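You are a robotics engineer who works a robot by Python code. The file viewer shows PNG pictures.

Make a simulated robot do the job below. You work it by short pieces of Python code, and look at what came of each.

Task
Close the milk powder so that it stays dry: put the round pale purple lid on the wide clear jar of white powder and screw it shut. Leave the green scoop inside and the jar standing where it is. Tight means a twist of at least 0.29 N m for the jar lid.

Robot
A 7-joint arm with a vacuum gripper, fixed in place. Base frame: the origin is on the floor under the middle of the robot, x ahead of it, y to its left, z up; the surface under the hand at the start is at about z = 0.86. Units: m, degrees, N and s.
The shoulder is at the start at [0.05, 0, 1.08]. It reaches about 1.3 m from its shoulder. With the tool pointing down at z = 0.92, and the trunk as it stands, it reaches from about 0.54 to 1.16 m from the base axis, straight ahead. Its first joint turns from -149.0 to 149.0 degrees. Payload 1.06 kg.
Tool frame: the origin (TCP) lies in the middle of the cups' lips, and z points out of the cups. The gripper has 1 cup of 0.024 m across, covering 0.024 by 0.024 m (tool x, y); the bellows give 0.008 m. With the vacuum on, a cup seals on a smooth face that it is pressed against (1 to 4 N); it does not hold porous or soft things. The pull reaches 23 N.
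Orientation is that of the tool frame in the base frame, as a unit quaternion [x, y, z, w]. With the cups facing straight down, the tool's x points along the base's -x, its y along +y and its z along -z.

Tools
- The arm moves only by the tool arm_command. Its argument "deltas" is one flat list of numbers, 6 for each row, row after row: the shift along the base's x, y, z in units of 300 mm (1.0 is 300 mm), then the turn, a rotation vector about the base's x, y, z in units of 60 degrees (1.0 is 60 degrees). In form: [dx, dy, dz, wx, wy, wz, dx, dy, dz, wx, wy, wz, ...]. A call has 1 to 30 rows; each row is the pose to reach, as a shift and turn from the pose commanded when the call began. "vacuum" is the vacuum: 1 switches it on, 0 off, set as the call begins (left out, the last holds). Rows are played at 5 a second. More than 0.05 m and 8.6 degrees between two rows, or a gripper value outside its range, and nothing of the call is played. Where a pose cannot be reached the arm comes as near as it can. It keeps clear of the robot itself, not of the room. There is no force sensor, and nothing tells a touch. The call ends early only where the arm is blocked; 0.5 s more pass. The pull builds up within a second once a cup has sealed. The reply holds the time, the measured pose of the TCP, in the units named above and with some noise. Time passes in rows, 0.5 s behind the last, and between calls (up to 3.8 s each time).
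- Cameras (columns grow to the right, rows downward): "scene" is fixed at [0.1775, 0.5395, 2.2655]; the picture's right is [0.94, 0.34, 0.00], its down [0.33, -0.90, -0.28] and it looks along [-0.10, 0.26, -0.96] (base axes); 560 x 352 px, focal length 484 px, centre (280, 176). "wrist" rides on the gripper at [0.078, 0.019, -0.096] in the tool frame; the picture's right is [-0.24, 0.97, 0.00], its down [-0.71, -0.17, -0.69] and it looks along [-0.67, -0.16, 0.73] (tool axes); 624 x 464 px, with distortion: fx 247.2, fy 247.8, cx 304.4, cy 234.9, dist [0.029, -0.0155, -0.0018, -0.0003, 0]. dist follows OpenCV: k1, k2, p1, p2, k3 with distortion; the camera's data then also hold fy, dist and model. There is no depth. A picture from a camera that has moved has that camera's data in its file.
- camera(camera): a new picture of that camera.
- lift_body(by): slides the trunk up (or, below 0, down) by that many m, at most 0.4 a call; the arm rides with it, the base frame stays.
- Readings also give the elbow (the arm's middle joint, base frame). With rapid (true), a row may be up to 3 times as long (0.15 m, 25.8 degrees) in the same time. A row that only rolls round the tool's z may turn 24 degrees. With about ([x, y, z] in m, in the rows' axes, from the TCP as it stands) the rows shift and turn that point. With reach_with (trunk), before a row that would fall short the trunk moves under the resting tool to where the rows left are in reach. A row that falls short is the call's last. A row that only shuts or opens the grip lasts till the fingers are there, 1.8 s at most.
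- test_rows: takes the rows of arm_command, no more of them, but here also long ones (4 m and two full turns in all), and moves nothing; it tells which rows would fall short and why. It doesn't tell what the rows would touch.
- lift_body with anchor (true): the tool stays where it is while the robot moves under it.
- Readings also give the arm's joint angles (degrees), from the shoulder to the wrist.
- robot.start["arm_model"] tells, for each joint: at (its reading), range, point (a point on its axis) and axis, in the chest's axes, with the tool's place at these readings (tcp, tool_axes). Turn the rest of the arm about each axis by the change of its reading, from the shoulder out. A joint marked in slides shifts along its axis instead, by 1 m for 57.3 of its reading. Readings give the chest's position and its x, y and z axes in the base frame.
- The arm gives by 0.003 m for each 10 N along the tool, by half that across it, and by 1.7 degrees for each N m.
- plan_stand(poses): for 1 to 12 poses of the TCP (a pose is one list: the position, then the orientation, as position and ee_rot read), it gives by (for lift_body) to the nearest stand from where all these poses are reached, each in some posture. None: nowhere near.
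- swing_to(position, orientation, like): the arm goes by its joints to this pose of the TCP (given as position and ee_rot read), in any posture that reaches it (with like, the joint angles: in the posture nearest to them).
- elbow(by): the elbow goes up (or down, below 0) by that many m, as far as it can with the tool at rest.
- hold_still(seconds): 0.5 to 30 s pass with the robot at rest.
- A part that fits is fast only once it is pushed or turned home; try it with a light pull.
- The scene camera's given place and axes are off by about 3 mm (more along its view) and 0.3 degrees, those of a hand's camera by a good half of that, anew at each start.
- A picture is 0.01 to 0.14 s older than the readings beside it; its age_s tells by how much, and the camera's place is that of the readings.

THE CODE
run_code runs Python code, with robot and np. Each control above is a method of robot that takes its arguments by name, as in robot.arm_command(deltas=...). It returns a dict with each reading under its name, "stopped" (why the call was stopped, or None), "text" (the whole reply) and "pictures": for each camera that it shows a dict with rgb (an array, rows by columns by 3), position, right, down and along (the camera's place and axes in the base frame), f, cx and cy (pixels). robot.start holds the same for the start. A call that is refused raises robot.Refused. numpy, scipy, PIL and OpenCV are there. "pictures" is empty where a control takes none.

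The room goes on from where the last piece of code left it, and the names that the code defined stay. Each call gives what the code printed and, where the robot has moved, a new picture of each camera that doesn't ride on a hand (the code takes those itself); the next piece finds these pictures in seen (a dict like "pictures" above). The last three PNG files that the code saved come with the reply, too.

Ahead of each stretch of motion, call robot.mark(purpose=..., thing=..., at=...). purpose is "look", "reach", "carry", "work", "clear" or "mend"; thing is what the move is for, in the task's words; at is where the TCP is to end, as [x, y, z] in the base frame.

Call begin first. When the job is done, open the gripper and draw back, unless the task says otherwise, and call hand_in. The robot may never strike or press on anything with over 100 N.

Request:
begin()

```text
The code runs in /workdir/runs/start0.
time: 0.0
position: [-0.3665, 0.8655, 1.1966]
ee_rot: [0.0, 1.0, 0.0, 0.0]
joint angles: [-115.7, 107.9, 15.1, 15.1, 0.0, -107.9, 115.7]
elbow: [-0.3248, 0.7818, 1.3589]
trunk travel left (down, up): [-0.575, 0.135]
chest position: [0.0002, 0.0007, 1.0802]
chest axes: [[1.0, 0.0, 0.0001], [0.0, 1.0, -0.0002], [-0.0001, 0.0002, 1.0]]
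at 0 s; pictures: scene
```

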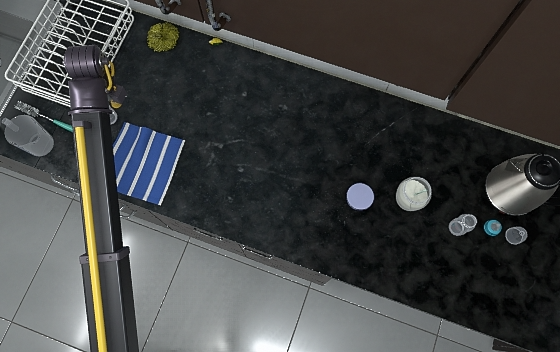

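```python
from PIL import Image
import cv2
s=robot.start
for k,v in s.items():
    if k!='pictures': print(k, v)
p=s['pictures']['scene']
print({k:v for k,v in p.items() if k!='rgb'})
im=p['rgb']
Image.fromarray(im).resize((1680,1056),Image.LANCZOS).save('a.png')
Image.fromarray(im[150:260,330:550]).resize((1540,770),Image.BICUBIC).save('b.png')
w=robot.camera(camera='wrist')
print(w['text'])
pw=w['pictures']['wrist']
print({k:v for k,v in pw.items() if k!='rgb'})
Image.fromarray(pw['rgb']).save('c.png')
```

```text
stopped None
text time: 0.0
position: [-0.3665, 0.8655, 1.1966]
ee_rot: [0.0, 1.0, 0.0, 0.0]
joint angles: [-115.7, 107.9, 15.1, 15.1, 0.0, -107.9, 115.7]
elbow: [-0.3248, 0.7818, 1.3589]
trunk travel left (down, up): [-0.575, 0.135]
chest position: [0.0002, 0.0007, 1.0802]
chest axes: [[1.0, 0.0, 0.0001], [0.0, 1.0, -0.0002], [-0.0001, 0.0002, 1.0]]
time 0.0
position [-0.3665, 0.8655, 1.1966]
ee_rot [0.0, 1.0, 0.0, 0.0]
joint angles [-115.7, 107.9, 15.1, 15.1, 0.0, -107.9, 115.7]
elbow [-0.3248, 0.7818, 1.3589]
trunk travel left (down, up) [-0.575, 0.135]
chest position [0.0002, 0.0007, 1.0802]
chest axes [[1.0, 0.0, 0.0001], [0.0, 1.0, -0.0002], [-0.0001, 0.0002, 1.0]]
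arm_model {'at': [-115.71, 107.88, 15.14, 15.14, 0.0, -107.88, 115.71], 'range': [[-147.0, 147.0], [38.0, 138.0], [0.0, 18.0], [0.0, 18.0], [-164.0, 164.0], [-115.0, 115.0], [-172.0, 172.0]], 'point': [[0.0501, -0.0002, -0.1299], [0.0501, -0.0002, 0.0001], [-0.2076, 0.535, 0.1919], [-0.325, 0.7788, 0.2793], [-0.325, 0.7788, 0.2793], [-0.3662, 0.8645, 0.31], [-0.3662, 0.8645, 0.245]], 'axis': [[-0.0001, 0.0002, -1.0], [0.901, 0.4338, 0.0], [-0.4128, 0.8574, 0.3073], [-0.4128, 0.8574, 0.3073], [-0.4128, 0.8574, 0.3073], [0.901, 0.4337, 0.0001], [0.0, 0.0002, -1.0]], 'slides': [False, False, True, True, False, False, False], 'tcp': [-0.3662, 0.8645, 0.117], 'tool_axes': [[-1.0, 0.0, 0.0], [0.0, 1.0, 0.0002], [0.0, 0.0002, -1.0]]}
{'position': array([0.1775, 0.5395, 2.2655]), 'right': array([0.9389, 0.3441, 0.    ]), 'down': array([ 0.3305, -0.902 , -0.2779]), 'along': array([-0.0956,  0.2609, -0.9606]), 'f': 483.6, 'cx': 280.0, 'cy': 176.0, 'age_s': 0.027}
taken
{'position': array([-0.4435,  0.8835,  1.2918]), 'right': array([2.347e-01, 9.721e-01, 4.000e-04]), 'down': array([ 0.7075, -0.1711,  0.6856]), 'along': array([ 0.6666, -0.1606, -0.7279]), 'f': 247.2, 'cx': 304.4, 'cy': 234.9, 'fy': 247.8, 'dist': array([ 0.029 , -0.0155, -0.0018, -0.0003,  0.    ]), 'model': 'radial', 'age_s': 0.024}
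at 0 s; pictures: a.png, b.png, c.png
```

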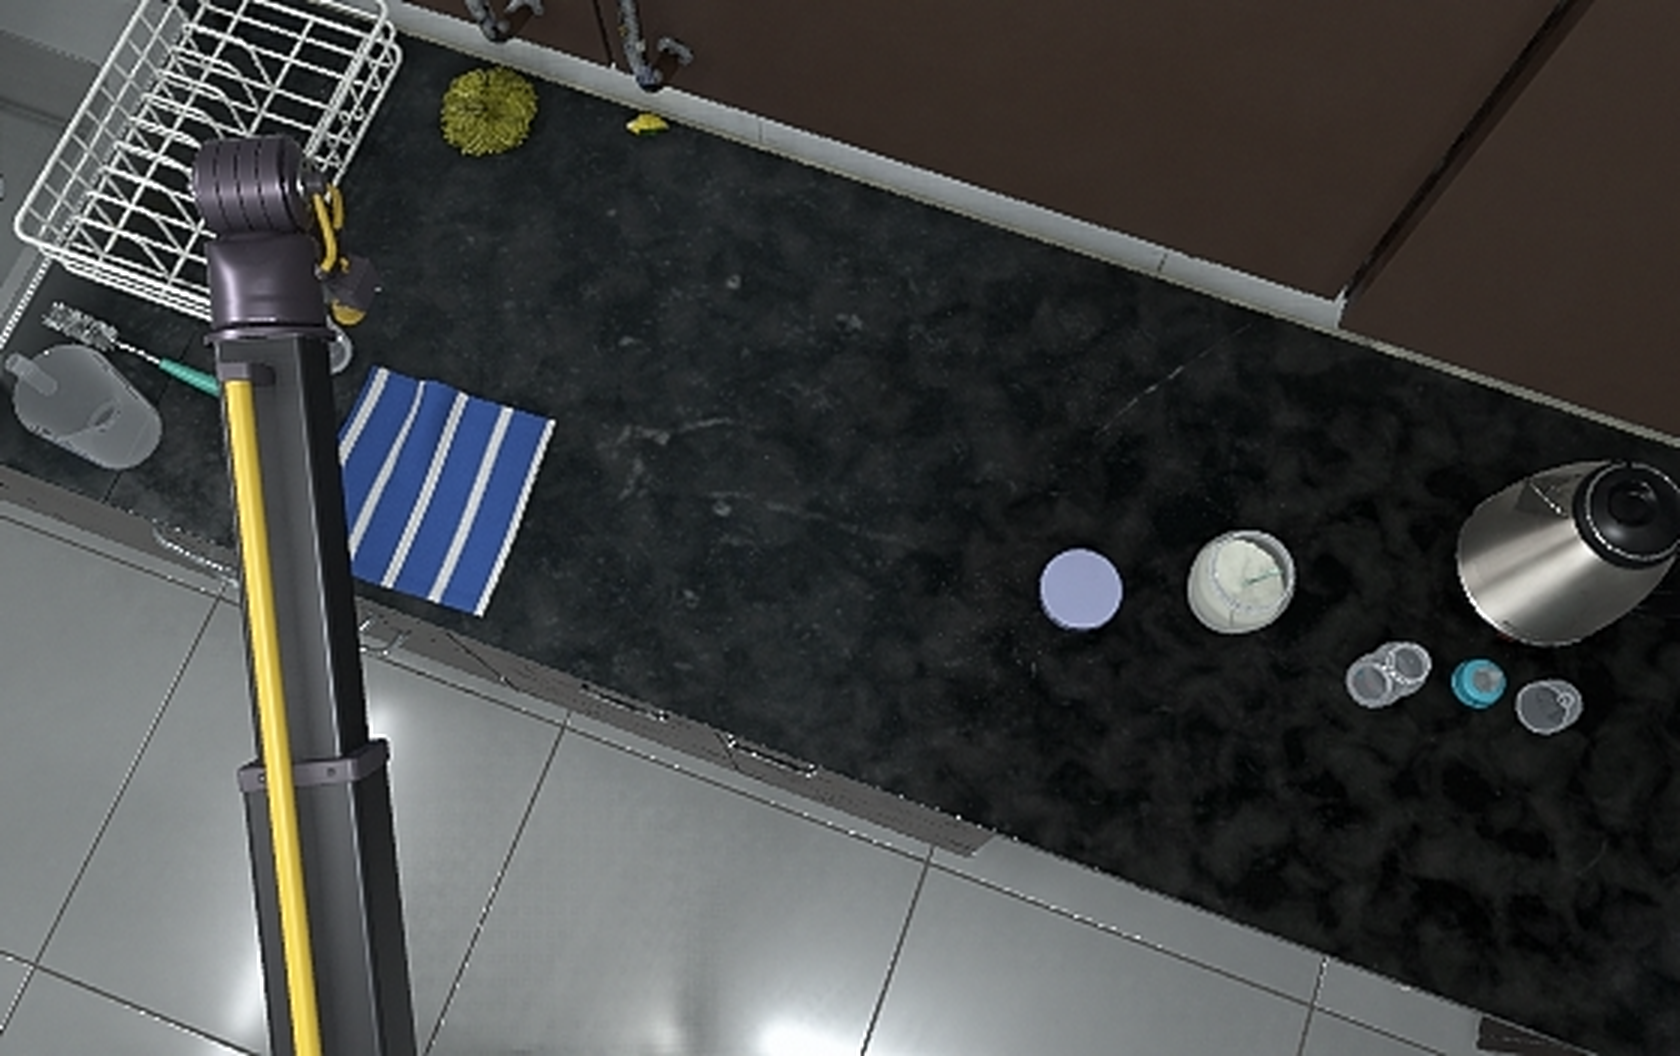

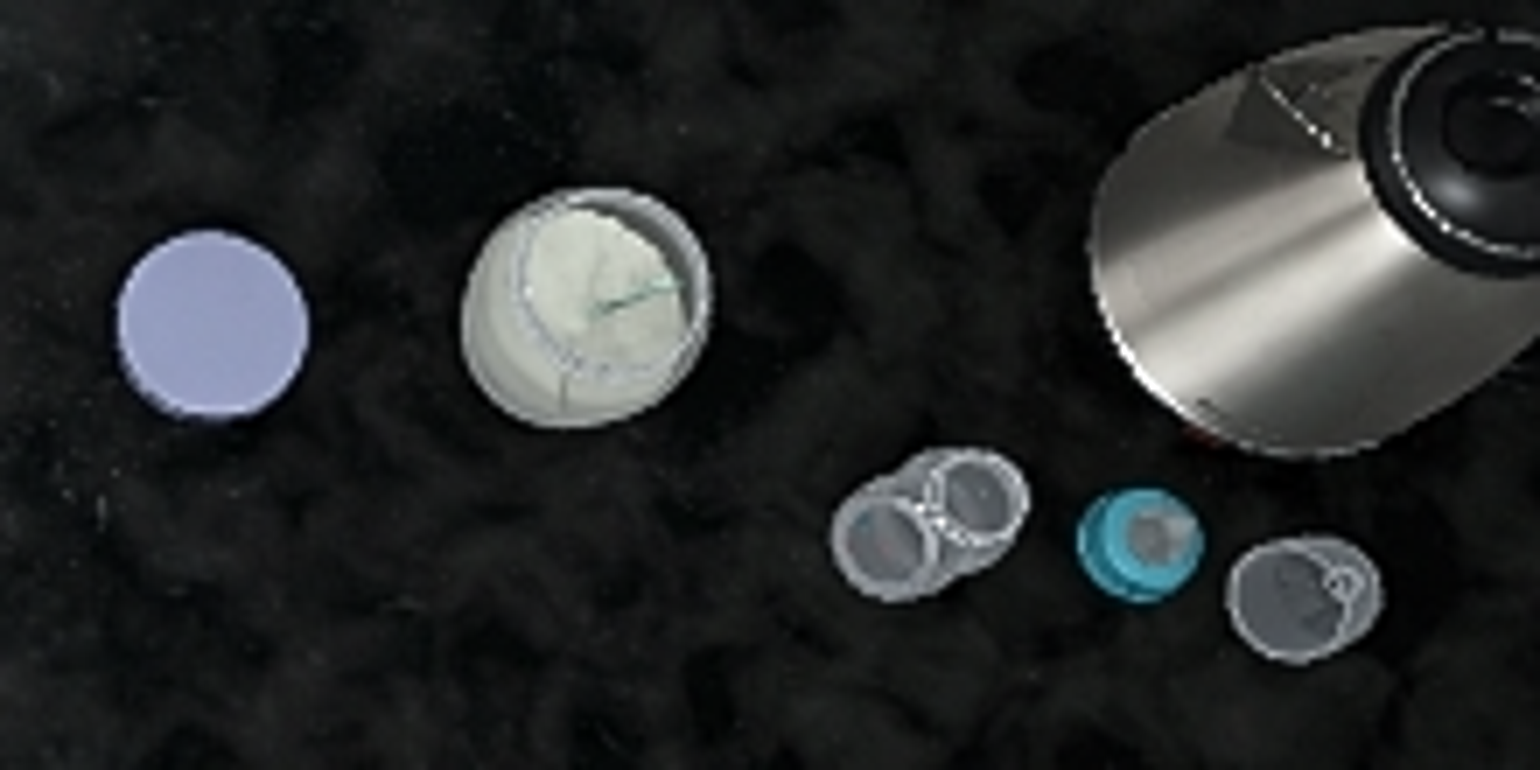

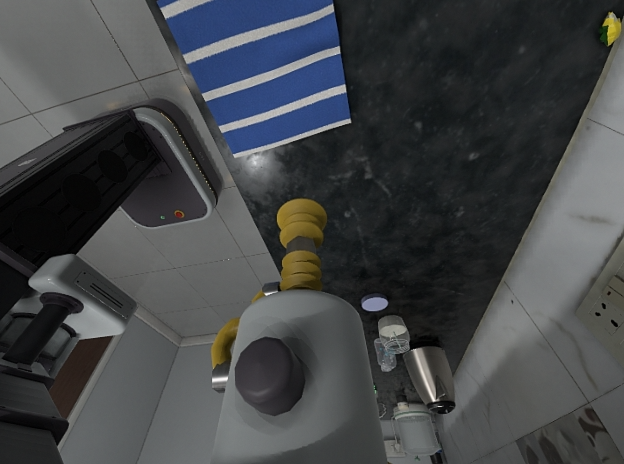

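```python
from scipy.spatial.transform import Rotation as Rot
def ray(p,u,v):
    if 'dist' in p:
        K=np.array([[p['f'],0,p['cx']],[0,p['fy'],p['cy']],[0,0,1]])
        x,y=cv2.undistortPoints(np.array([[[u,v]]],float),K,np.array(p['dist'],float)).ravel()
    else:
        x=(u-p['cx'])/p['f']; y=(v-p['cy'])/p['f']
    d=np.array(p['along'])+x*np.array(p['right'])+y*np.array(p['down'])
    return d/np.linalg.norm(d)
def onz(p,u,v,z):
    d=ray(p,u,v); o=np.array(p['position']); return o+d*(z-o[2])/d[2]
def proj(p,P):
    P=np.atleast_2d(P)-np.array(p['position'])
    X=P@np.array(p['right']);Y=P@np.array(p['down']);Z=P@np.array(p['along'])
    x=X/Z;y=Y/Z
    if 'dist' in p:
        k1,k2,p1,p2,k3=p['dist']; r2=x*x+y*y; c=1+k1*r2+k2*r2*r2+k3*r2**3
        xd=x*c+2*p1*x*y+p2*(r2+2*x*x); yd=y*c+p1*(r2+2*y*y)+2*p2*x*y
        return np.c_[p['f']*xd+p['cx'],p['fy']*yd+p['cy']]
    return np.c_[p['f']*x+p['cx'],p['f']*y+p['cy']]
def tri(obs):
    A=np.zeros((3,3));b=np.zeros(3)
    for p,u,v in obs:
        d=ray(p,u,v);M=np.eye(3)-np.outer(d,d);A+=M;b+=M@np.array(p['position'])
    return np.linalg.solve(A,b)
ps0=p; pw0=pw
for z in (0.86,0.875): print(onz(p,360.0,195.8,z))
for z in (0.94,0.96,0.98): print(onz(p,417.6,190,z))
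print(onz(p,411,196.5,0.86))
print(tri([(p,360,195.8),(pw,374.5,303.5)]))
print(tri([(p,417.6,190),(pw,396,345)]))
Image.fromarray(pw['rgb'][280:430,340:470]).resize((1040,1200),Image.BICUBIC).save('c.png')
```

```text
[0.28342111 0.94567634 0.86      ]
[0.28229068 0.94134149 0.875     ]
[0.42533965 0.9947622  0.94      ]
[0.42160009 0.98789291 0.96      ]
[0.41786052 0.98102362 0.98      ]
[0.42718798 0.99607328 0.86      ]
[0.28213835 0.93888559 0.87211026]
[0.42343417 0.9870304  0.94807422]
at 0 s; pictures: c.png
```

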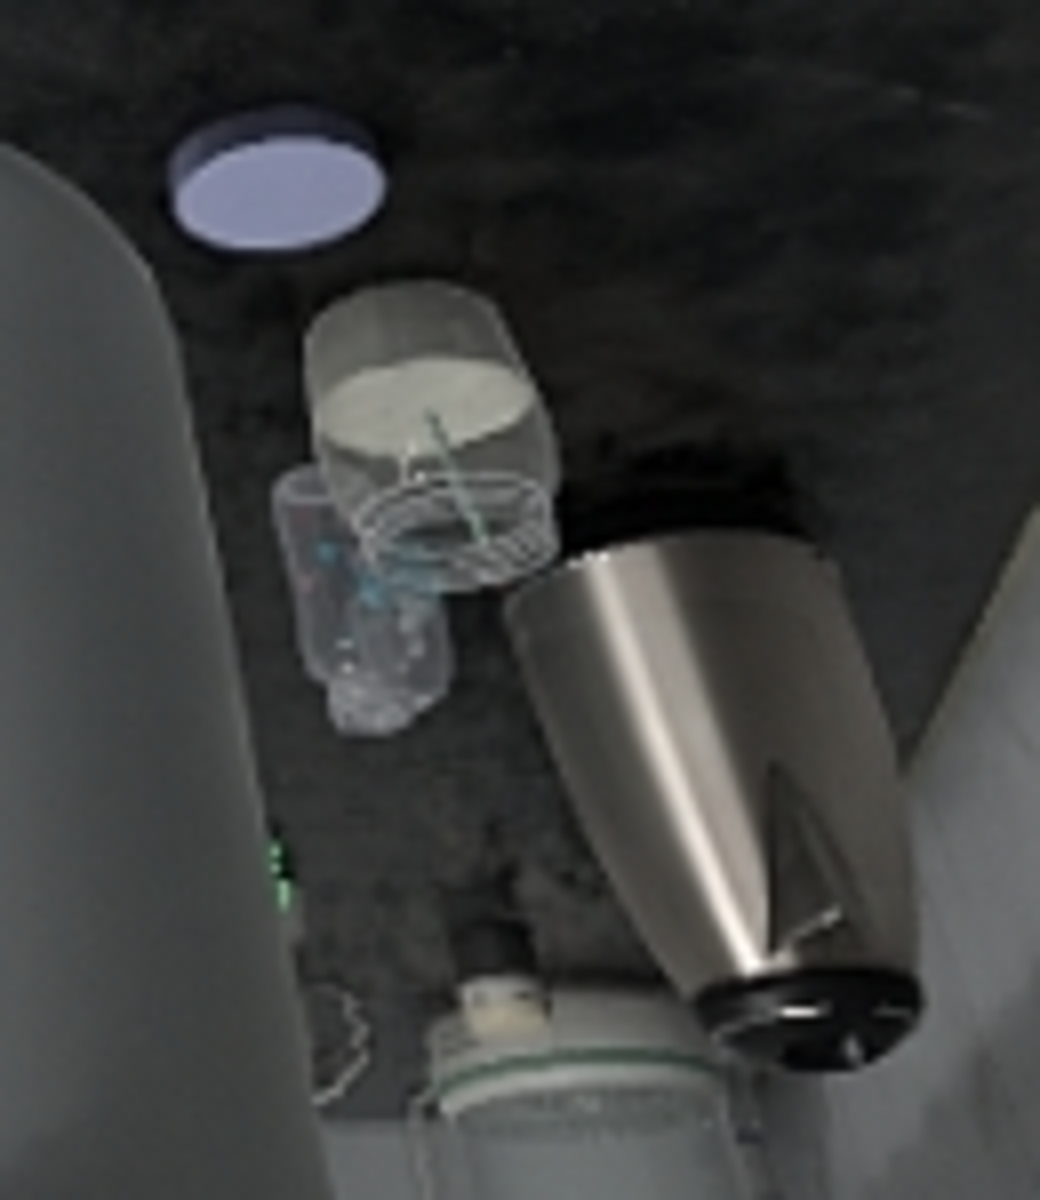

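```python
cmd={'p':np.array(s['position'],float),'yaw':0.0}   # yaw: ccw from above, from the start orientation
def rows_of(P,Y):
    out=[]
    for p_,y_ in zip(P,Y):
        out+=list((np.array(p_)-cmd['p'])/0.3)+[0,0,(y_-cmd['yaw'])/60.]
    return [float(v) for v in out]
def yaw_of(q):
    R=Rot.from_quat(q).as_matrix(); return np.degrees(np.arctan2(-R[1,0],-R[0,0]))
log=[]
def go(P,Y,**kw):
    r=robot.arm_command(deltas=rows_of(P,Y),**kw)
    cmd['p']=np.array(P[-1],float); cmd['yaw']=float(Y[-1])
    log.append((dict(cmd),r)); print(r['text']); print('stopped:',r['stopped'],' cmd',cmd, 'yaw meas',yaw_of(r['ee_rot']))
    return r
def bez(C,n,ease=True):
    C=np.array(C,float); t=np.linspace(0,1,400)[:,None]; from math import comb
    m=len(C)-1; B=sum(comb(m,i)*t**i*(1-t)**(m-i)*C[i] for i in range(m+1))
    L=np.r_[0,np.cumsum(np.linalg.norm(np.diff(B,axis=0),axis=1))]
    u=prof(n)
    return np.array([np.interp(u*L[-1],L,B[:,k]) for k in range(3)]).T,u
def prof(n,a=3):
    v=np.minimum(np.minimum(np.arange(1,n+1),np.arange(n,0,-1))/a,1.0); return np.cumsum(v)/v.sum()
P,u=bez([cmd['p'],[0.0,0.905,1.13],[0.26,0.936,1.04],[0.282,0.939,0.935]],20)
Y=60*u
print(np.linalg.norm(np.diff(np.vstack([cmd['p'],P]),axis=0),axis=1).max())
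t=robot.test_rows(deltas=rows_of(P,Y)); print(t['text'])
```

```text
0.04021602118905338
every row is in reach
at 0 s; pictures: scene
```

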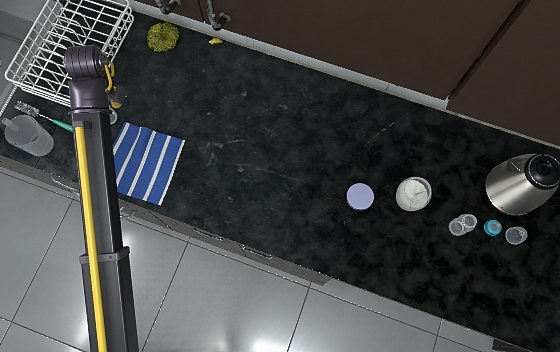

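```python
robot.mark(purpose='reach',thing='round pale purple lid',at=[0.282,0.939,0.873])
r=go(P,Y)
w1=robot.camera(camera='wrist'); pw1=w1['pictures']['wrist']
print({k:v for k,v in pw1.items() if k!='rgb'})
Image.fromarray(pw1['rgb']).resize((1560,1160),Image.BICUBIC).save('a.png')
```

```text
time: 4.5
position: [0.2829, 0.9367, 0.9339]
ee_rot: [-0.498, 0.867, 0.0, 0.0]
joint angles: [-76.0, 92.8, 13.9, 13.9, 0.1, -92.8, 16.3]
elbow: [0.2601, 0.8402, 1.1201]
joints allow a turn about the tool's z of: [150.0, -180.0]
trunk travel left (down, up): [-0.575, 0.135]
chest position: [0.0003, 0.0007, 1.0802]
chest axes: [[1.0, 0.0, 0.0], [0.0, 1.0, -0.0002], [0.0, 0.0002, 1.0]]
stopped: None  cmd {'p': array([0.282, 0.939, 0.935]), 'yaw': 60.0} yaw meas 59.7456420919917
{'position': array([0.2281, 0.8794, 1.0298]), 'right': array([-0.7218,  0.6921,  0.0012]), 'down': array([0.5049, 0.5255, 0.6848]), 'along': array([ 0.4732,  0.4949, -0.7287]), 'f': 247.2, 'cx': 304.4, 'cy': 234.9, 'fy': 247.8, 'dist': array([ 0.029 , -0.0155, -0.0018, -0.0003,  0.    ]), 'model': 'radial', 'age_s': 0.021}
at 5 s; pictures: scene, a.png
```

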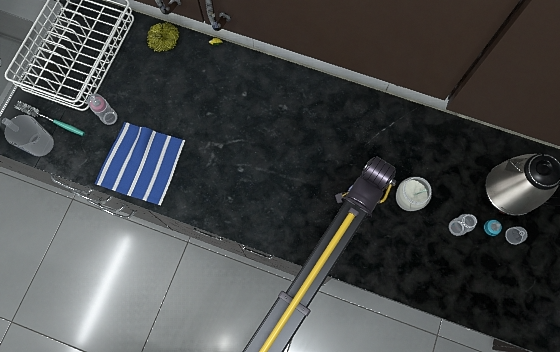

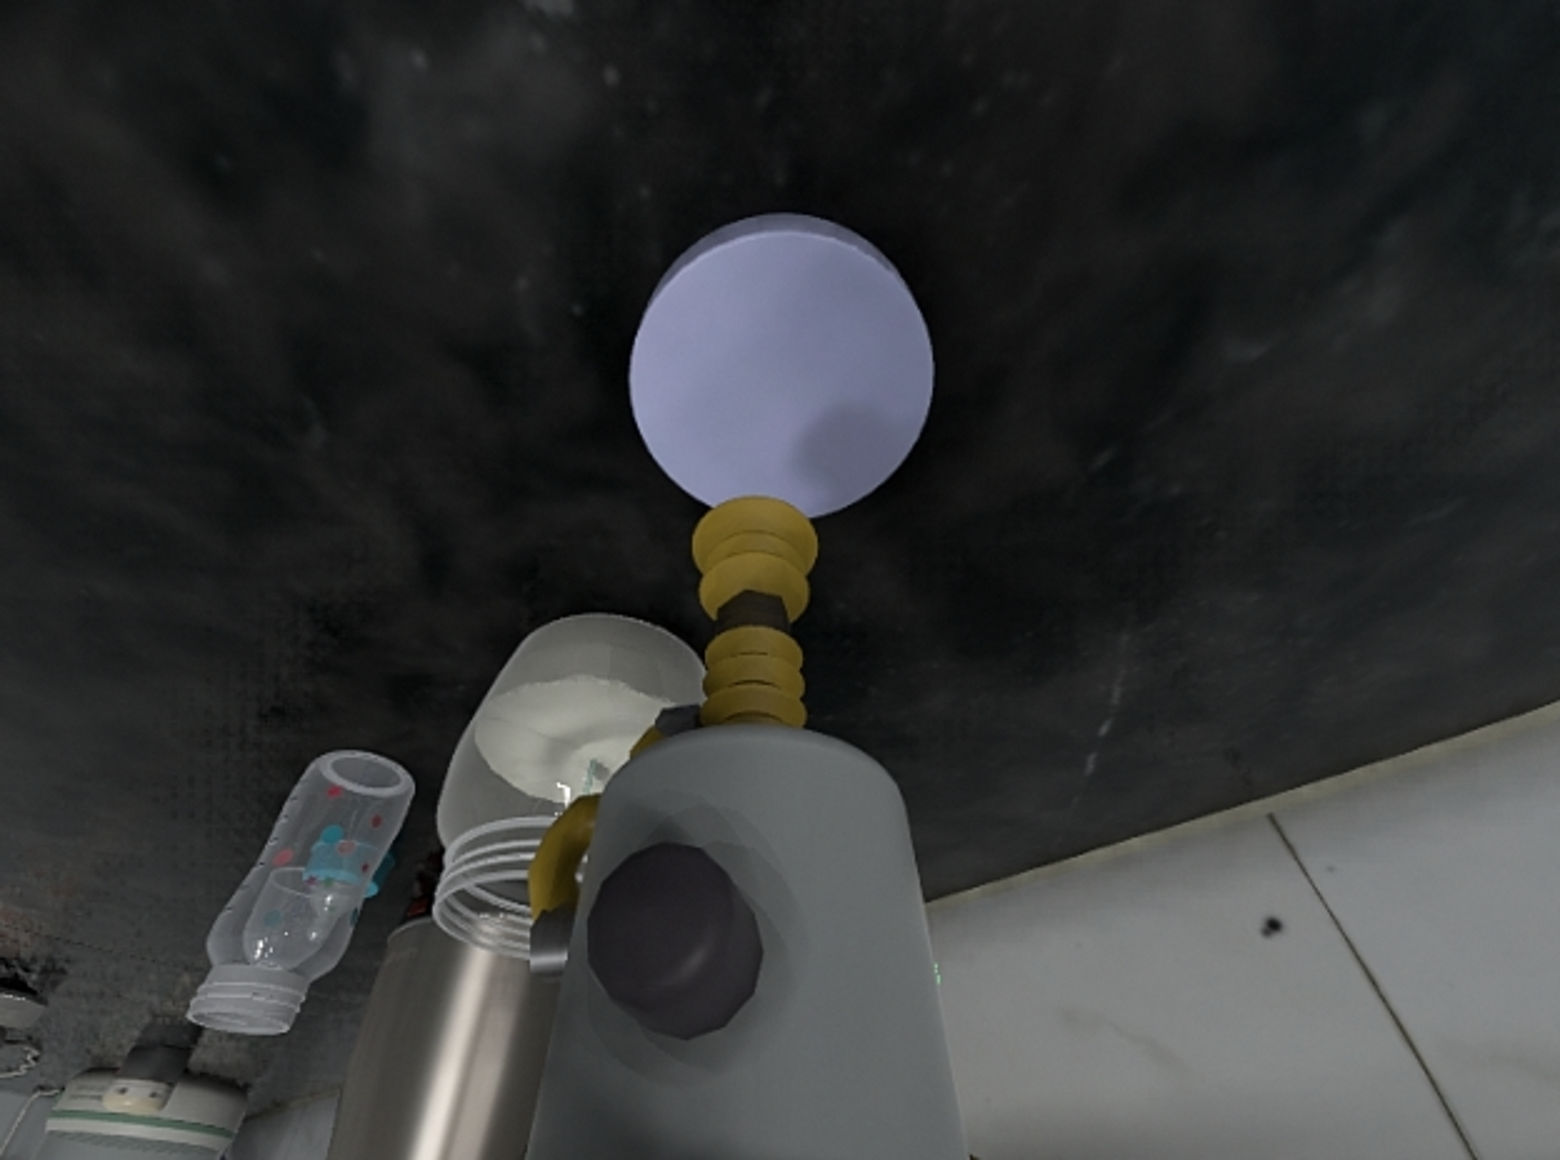

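```python
from scipy.optimize import least_squares
from scipy import ndimage as ndi
def grab(cam='wrist',n=6):
    ws=[robot.camera(camera=cam) for _ in range(n)]
    ps=[w['pictures'][cam] for w in ws]
    q=dict(ps[-1]); q['rgb']=np.mean([x['rgb'].astype(float) for x in ps],0)
    for k in ('position','right','down','along'): q[k]=np.mean([x[k] for x in ps],0)
    print('cam pos std',np.std([x['position'] for x in ps],0), 'mean',q['position'], list(ws[-1].keys()))
    return q
g1=grab()
def show(p,box,sc,name,curves=(),gain=1.0,pts=None):
    x0,y0,x1,y1=box
    im=np.clip(np.array(p['rgb'],float)[y0:y1,x0:x1]*gain,0,255).astype(np.uint8)
    im=cv2.resize(im,None,fx=sc,fy=sc,interpolation=cv2.INTER_CUBIC)
    for c in curves:
        for a in c:
            cv2.circle(im,(int(round((a[0]-x0+.5)*sc-.5)),int(round((a[1]-y0+.5)*sc-.5))),1,(255,0,0),-1)
    if pts is not None:
        for a in pts: cv2.circle(im,(int(round((a[0]-x0+.5)*sc-.5)),int(round((a[1]-y0+.5)*sc-.5))),2,(0,255,0),-1)
    Image.fromarray(im).save(name)
def circ(c,r,n=120,a0=0,a1=360):
    a=np.radians(np.linspace(a0,a1,n)); return np.c_[c[0]+r*np.cos(a),c[1]+r*np.sin(a),np.full(n,c[2])]
def edges(img,cx,cy,r0,r1,angs,sign=-1):
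    out=[]
    for a in np.radians(angs):
        t=np.arange(r0,r1,0.1); v=ndi.map_coordinates(img,[cy+t*np.sin(a),cx+t*np.cos(a)],order=1)
        g=sign*ndi.gaussian_filter1d(v,6,order=1); i=np.argmax(g); out.append((cx+t[i]*np.cos(a),cy+t[i]*np.sin(a)))
    return np.array(out)
B=g1['rgb'][...,2]
e1=np.vstack([edges(B,312,150,52,66,np.arange(-35,72,4)),edges(B,312,150,52,66,np.arange(122,215,4)),edges(B,312,150,53,61,np.arange(220,322,4))])
show(g1,(240,70,390,260),6,'a.png',pts=e1)
es=edges(ps0['rgb'][...,2].astype(float),360,196,9,18,np.arange(0,360,10))
ew=edges(pw0['rgb'][...,2].astype(float),374.5,304,4,17,np.arange(0,360,10))
def fitc(p,e,z):
    Q=np.array([onz(p,u,v,z) for u,v in e])
    f=least_squares(lambda x:np.hypot(Q[:,0]-x[0],Q[:,1]-x[1])-x[2],[*Q[:,:2].mean(0),.04],loss='soft_l1',f_scale=3e-4)
    return f.x,np.std(f.fun)
for z in (0.865,0.87,0.875,0.88):
    print(z,'w1',fitc(g1,e1,z),'scene',fitc(ps0,es,z),'w0',fitc(pw0,ew,z))
```

```text
cam pos std [0.00000000e+00 1.11022302e-16 0.00000000e+00] mean [0.2281 0.8794 1.0298] ['stopped', 'text', 'taken', 'pictures']
0.865 w1 (array([0.28083783, 0.9424455 , 0.04253001]), np.float64(0.000158631421272714)) scene (array([0.28273957, 0.9439578 , 0.04069668]), np.float64(0.0007939234447264062)) w0 (array([0.29603915, 0.93621927, 0.04140426]), np.float64(0.001245247863308463))
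0.87 w1 (array([0.27923767, 0.94053256, 0.04123981]), np.float64(0.0001538118243980951)) scene (array([0.28236363, 0.94251373, 0.04055144]), np.float64(0.0007910531917554918)) w0 (array([0.28737511, 0.93560197, 0.04091912]), np.float64(0.0012306626617632395))
0.875 w1 (array([0.27763752, 0.93861961, 0.0399496 ]), np.float64(0.00014899233923939143)) scene (array([0.28198769, 0.94106967, 0.04040619]), np.float64(0.0007881826276851298)) w0 (array([0.27871107, 0.93498467, 0.04043397]), np.float64(0.0012160776887475766))
0.88 w1 (array([0.27603738, 0.93670667, 0.03865939]), np.float64(0.0001441729512985652)) scene (array([0.28161176, 0.9396256 , 0.04026095]), np.float64(0.0007853123676541362)) w0 (array([0.27004703, 0.93436736, 0.03994883]), np.float64(0.0012014929854553544))
at 5 s; pictures: a.png
```

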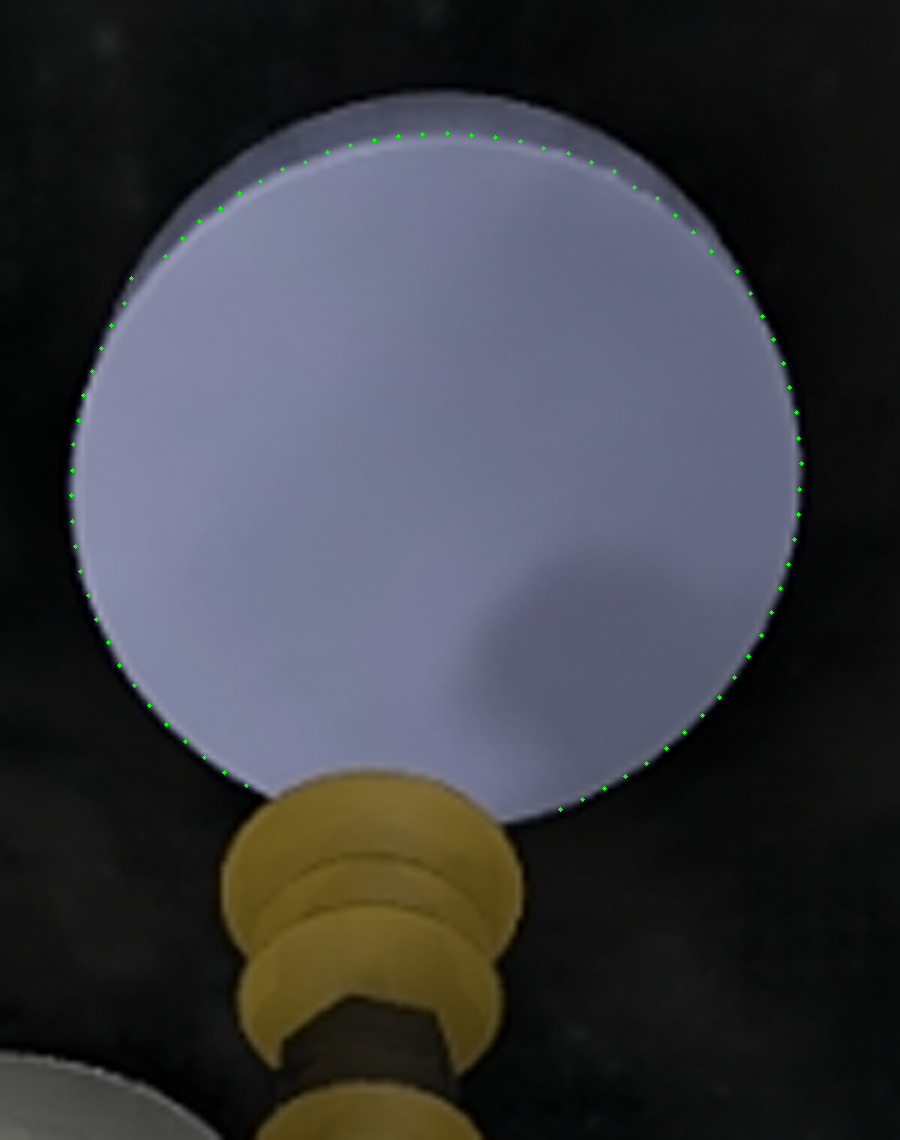

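```python
tcp=np.array(r['position'])
rgb=g1['rgb']; Yl=rgb[...,0]-rgb[...,2]
ec=edges(rgb[...,0]*0+Yl,302,219,15,30,np.r_[np.arange(170,371,6)])
print(proj(g1,tcp))
for dz in (-0.003,-0.002,-0.001,0,0.001,0.002): 
    x,sd=fitc(g1,ec,tcp[2]+dz); print(dz,x[:2]-tcp[:2],x[2],sd)
show(g1,(265,185,340,300),10,'a.png',curves=[proj(g1,circ(tcp,0.012))],pts=ec,gain=1.6)
# lid lower edge
eb=edges(B,312,150,62,70,np.arange(240,305,3))
for z in (0.855,0.858,0.86,0.862):
    Q=np.array([onz(g1,u,v,z) for u,v in eb]); c,_=fitc(g1,e1,0.874); print(z,np.hypot(Q[:,0]-c[0],Q[:,1]-c[1]).mean(),c)
show(g1,(160,235,300,400),8,'b.png',gain=1.4)
```

```text
[[304.37502589 219.14196068]]
-0.003 [0.00273731 0.00069629] 0.01301314511485702 5.1599161949995696e-05
-0.002 [0.00215554 0.00010988] 0.01288157244216265 5.1077414928085176e-05
-0.001 [ 0.00157378 -0.00047653] 0.012750000256200081 5.055566797381946e-05
0 [ 0.00099201 -0.00106295] 0.012618426628167024 5.003392308112804e-05
0.001 [ 0.00041024 -0.00164936] 0.012486853403640379 4.951217830921663e-05
0.002 [-0.00017152 -0.00223577] 0.012355280051157644 4.899043419600888e-05
0.855 0.03942156440562296 [0.27795755 0.9390022  0.04020764]
0.858 0.040001174902684386 [0.27795755 0.9390022  0.04020764]
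0.86 0.040390313638634344 [0.27795755 0.9390022  0.04020764]
0.862 0.040781573187373646 [0.27795755 0.9390022  0.04020764]
at 5 s; pictures: a.png, b.png
```

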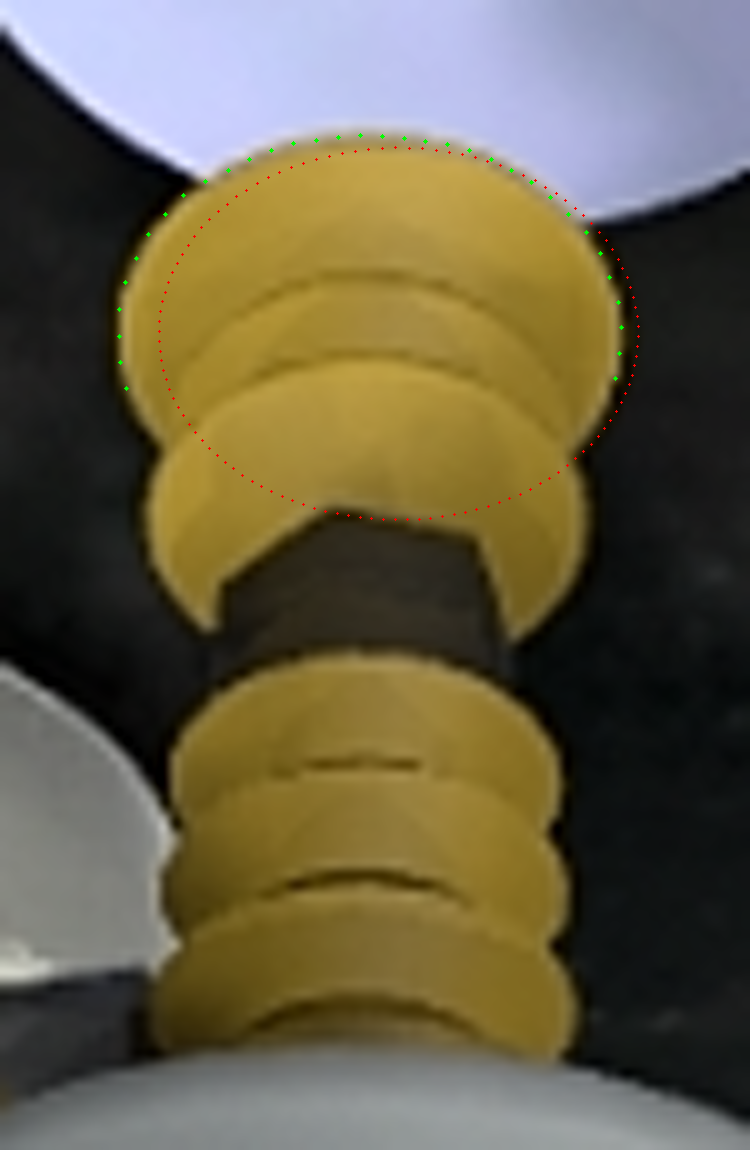

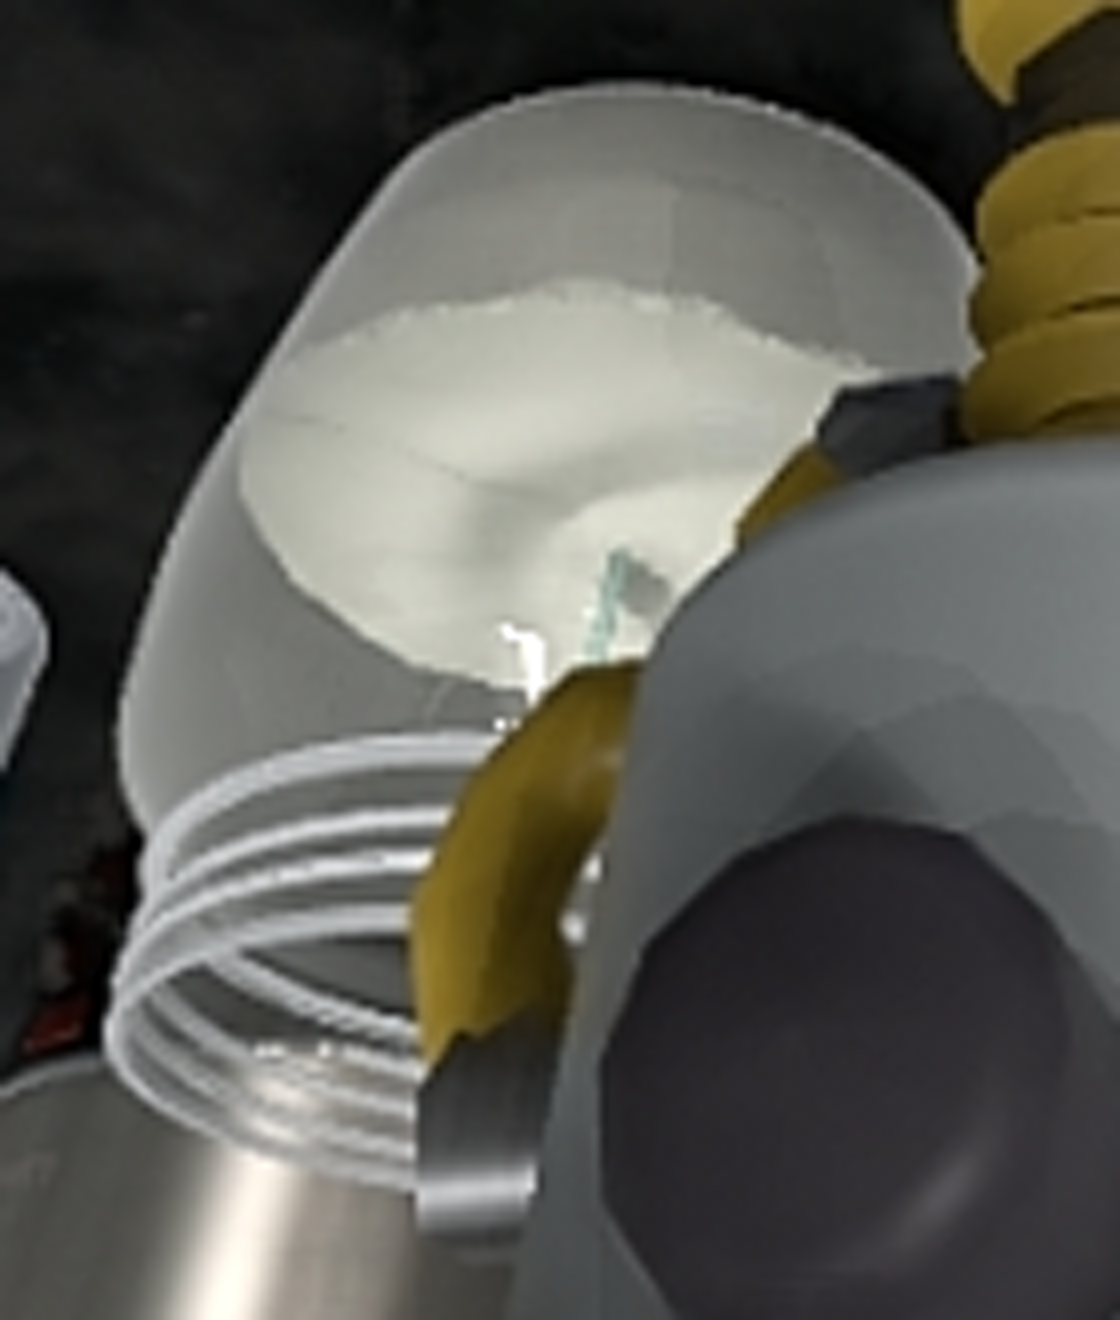

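```python
P,u=bez([cmd['p'],[0.2768,0.941,0.915],[0.2765,0.9412,0.886]],4)
r=go(P,60+16*u)
g2=grab(n=4); tcp2=np.array(r['position'])
Image.fromarray(g2['rgb'].astype(np.uint8)).resize((1560,1160),Image.BICUBIC).save('a.png')
```

```text
time: 5.8
position: [0.275, 0.9402, 0.8868]
ee_rot: [-0.616, 0.788, 0.0, -0.001]
joint angles: [-76.5, 89.9, 14.0, 14.0, 0.0, -90.1, 0.5]
elbow: [0.252, 0.8444, 1.0782]
joints allow a turn about the tool's z of: [170.0, -170.0]
trunk travel left (down, up): [-0.575, 0.135]
chest position: [0.0003, 0.0008, 1.0802]
chest axes: [[1.0, 0.0, 0.0], [0.0, 1.0, -0.0002], [0.0, 0.0002, 1.0]]
stopped: None  cmd {'p': array([0.2765, 0.9412, 0.886 ]), 'yaw': 76.0} yaw meas 76.0313765472389
cam pos std [0. 0. 0.] mean [0.2392 0.8697 0.9807] ['stopped', 'text', 'taken', 'pictures']
at 6 s; pictures: scene, a.png
```

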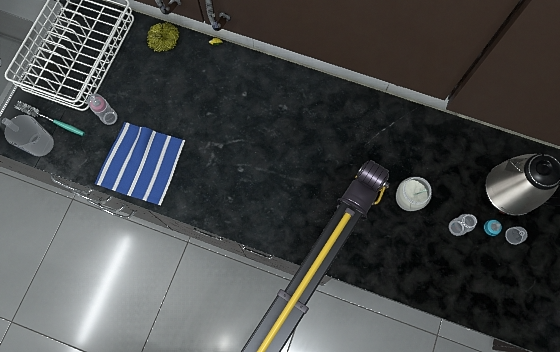

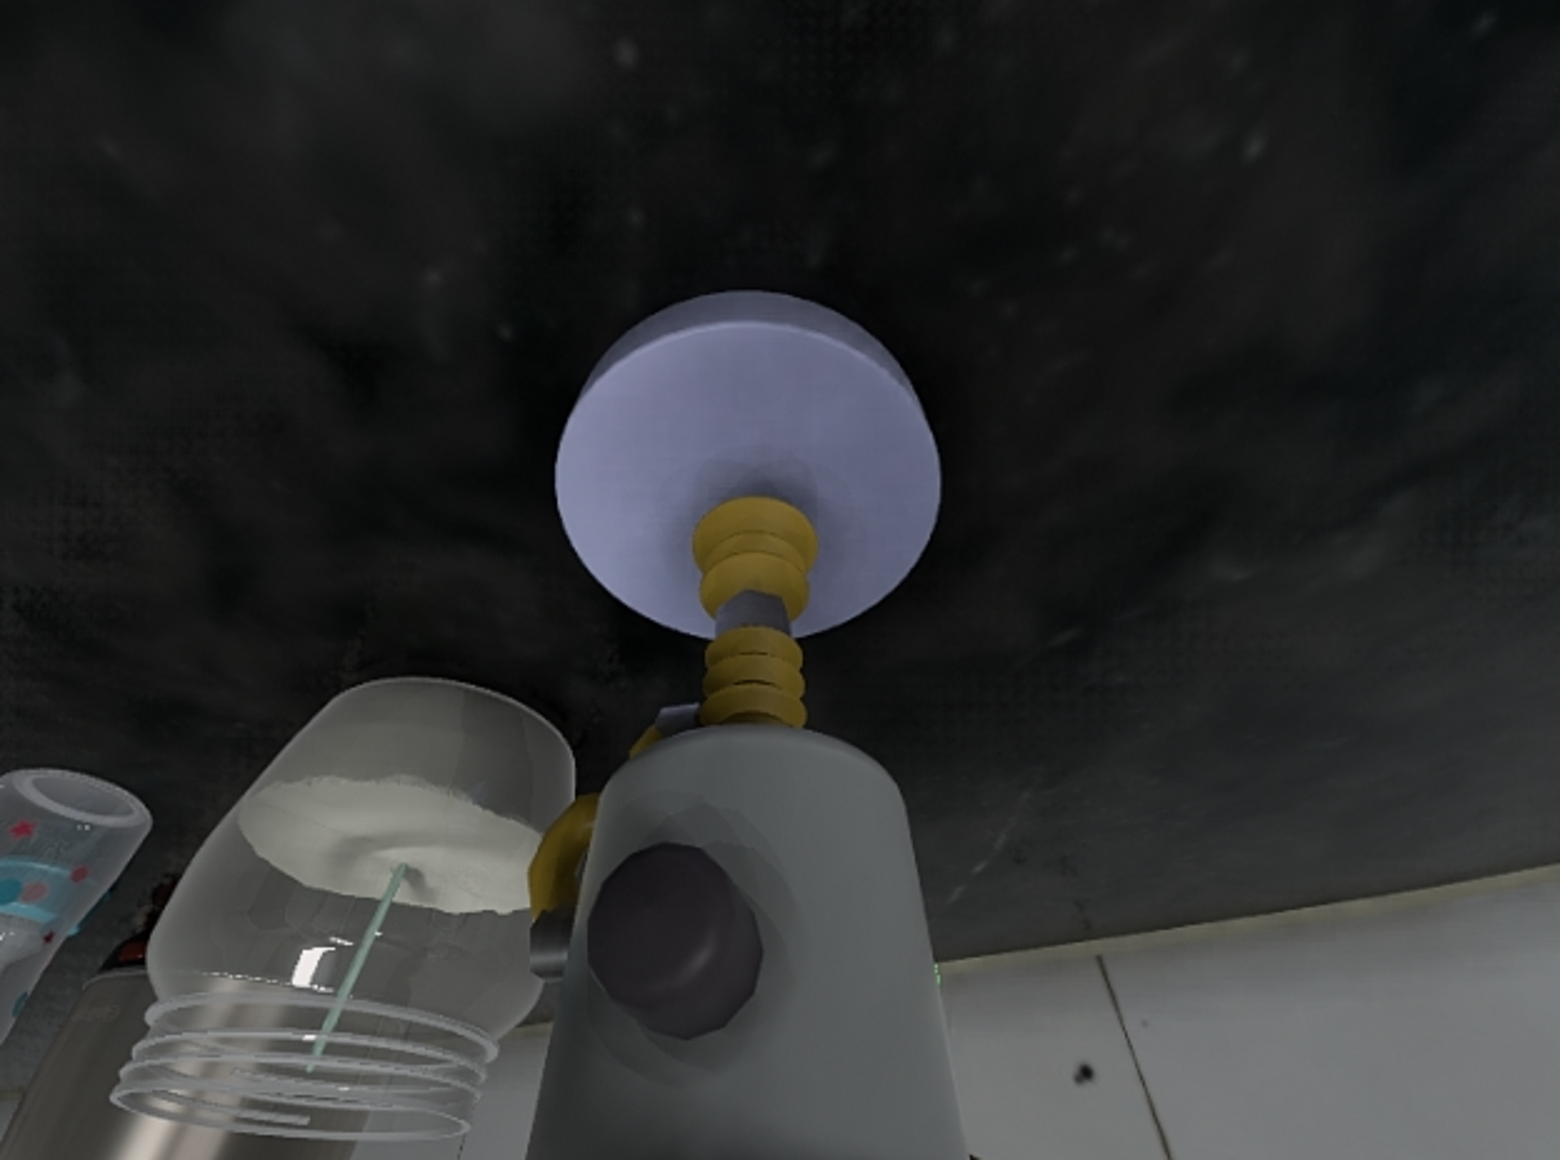

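```python
def Rc(p): return np.array([p['right'],p['down'],p['along']]).T
Rt0=np.array(s['arm_model']['tool_axes']).T
Rct=Rt0.T@Rc(pw0)   # camera axes in the tool frame
off=np.array([0.078,0.019,-0.096])
def tool_from_cam(p):
    R=Rc(p)@Rct.T; return np.array(p['position'])-R@off,R
for g,t in ((pw0,s['position']),(g1,tcp),(g2,tcp2)):
    T,R=tool_from_cam(g); print(T,t,R[:,2],np.degrees(np.arctan2(-R[1,0],-R[0,0])))
B2=g2['rgb'][...,2]
def refine(p,img,c,r,angs,w=3,sign=-1):
    C=proj(p,np.array(c))[0]; out=[]
    for a in np.radians(angs):
        q=proj(p,[[c[0]+r*np.cos(a),c[1]+r*np.sin(a),c[2]],[c[0]+r*np.cos(a+.01),c[1]+r*np.sin(a+.01),c[2]]])
        t_=q[1]-q[0]; n=np.array([t_[1],-t_[0]]); n/=np.linalg.norm(n)
        if n@(q[0]-C)<0:n=-n
        t=np.arange(-w-2,w+2,0.1); v=ndi.map_coordinates(img,[q[0,1]+t*n[1],q[0,0]+t*n[0]],order=1)
        g=sign*ndi.gaussian_filter1d(v,6,order=1); g[np.abs(t)>w]=-1e9; out.append(q[0]+t[np.argmax(g)]*n)
    return np.array(out)
az=166.3+76
e2=refine(g2,B2,[0.278,0.939,0.874],0.0402,az+np.arange(-150,151,5),w=4)
for z in (0.870,0.872,0.874,0.876):
    print(z,'w1',fitc(g1,e1,z),'w2',fitc(g2,e2,z))
T2,_=tool_from_cam(g2)
for dz in (-.002,0,.002): print('cup',dz,fitc(g2,ec,T2[2]+dz),T2)
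show(g2,(210,105,390,270),6,'a.png',pts=e2)
show(g2,(30,260,240,464),6,'b.png',gain=1.5)
```

```text
[-0.36549515  0.86452325  1.19580261] [-0.3665, 0.8655, 1.1966] [ 6.22685320e-05  2.16589196e-04 -9.99885933e-01] 0.0024442479739613097
[0.28361629 0.93721617 0.93370843] [0.2829 0.9367 0.9339] [-1.60124922e-03 -2.21250716e-04 -9.99919885e-01] 59.78458846710828
[0.27649898 0.94025037 0.88431629] [0.275  0.9402 0.8868] [-0.0021141  -0.00442428 -0.9998881 ] 75.83998270681255
0.87 w1 (array([0.27923767, 0.94053256, 0.04123981]), np.float64(0.0001538118243980951)) w2 (array([0.27964163, 0.94035298, 0.04149628]), np.float64(0.00029635949387210543))
0.872 w1 (array([0.27859761, 0.93976738, 0.04072372]), np.float64(0.0001518840132683684)) w2 (array([0.27891055, 0.93907628, 0.0407468 ]), np.float64(0.0002909437664626578))
0.874 w1 (array([0.27795755, 0.9390022 , 0.04020764]), np.float64(0.00014995621947520513)) w2 (array([0.27817948, 0.93779958, 0.03999733]), np.float64(0.000285528695201308))
0.876 w1 (array([0.27731749, 0.93823703, 0.03969156]), np.float64(0.00014802845491166495)) w2 (array([0.2774484 , 0.93652289, 0.03924785]), np.float64(0.00028011437535520664))
cup -0.002 (array([0.27807998, 0.94041624, 0.01290829]), np.float64(5.0040818385975045e-05)) [0.27649898 0.94025037 0.88431629]
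cup 0 (array([0.27728961, 0.93897868, 0.0126459 ]), np.float64(4.902353798411114e-05)) [0.27649898 0.94025037 0.88431629]
cup 0.002 (array([0.27649925, 0.93754112, 0.0123835 ]), np.float64(4.800625971746079e-05)) [0.27649898 0.94025037 0.88431629]
at 6 s; pictures: a.png, b.png
```

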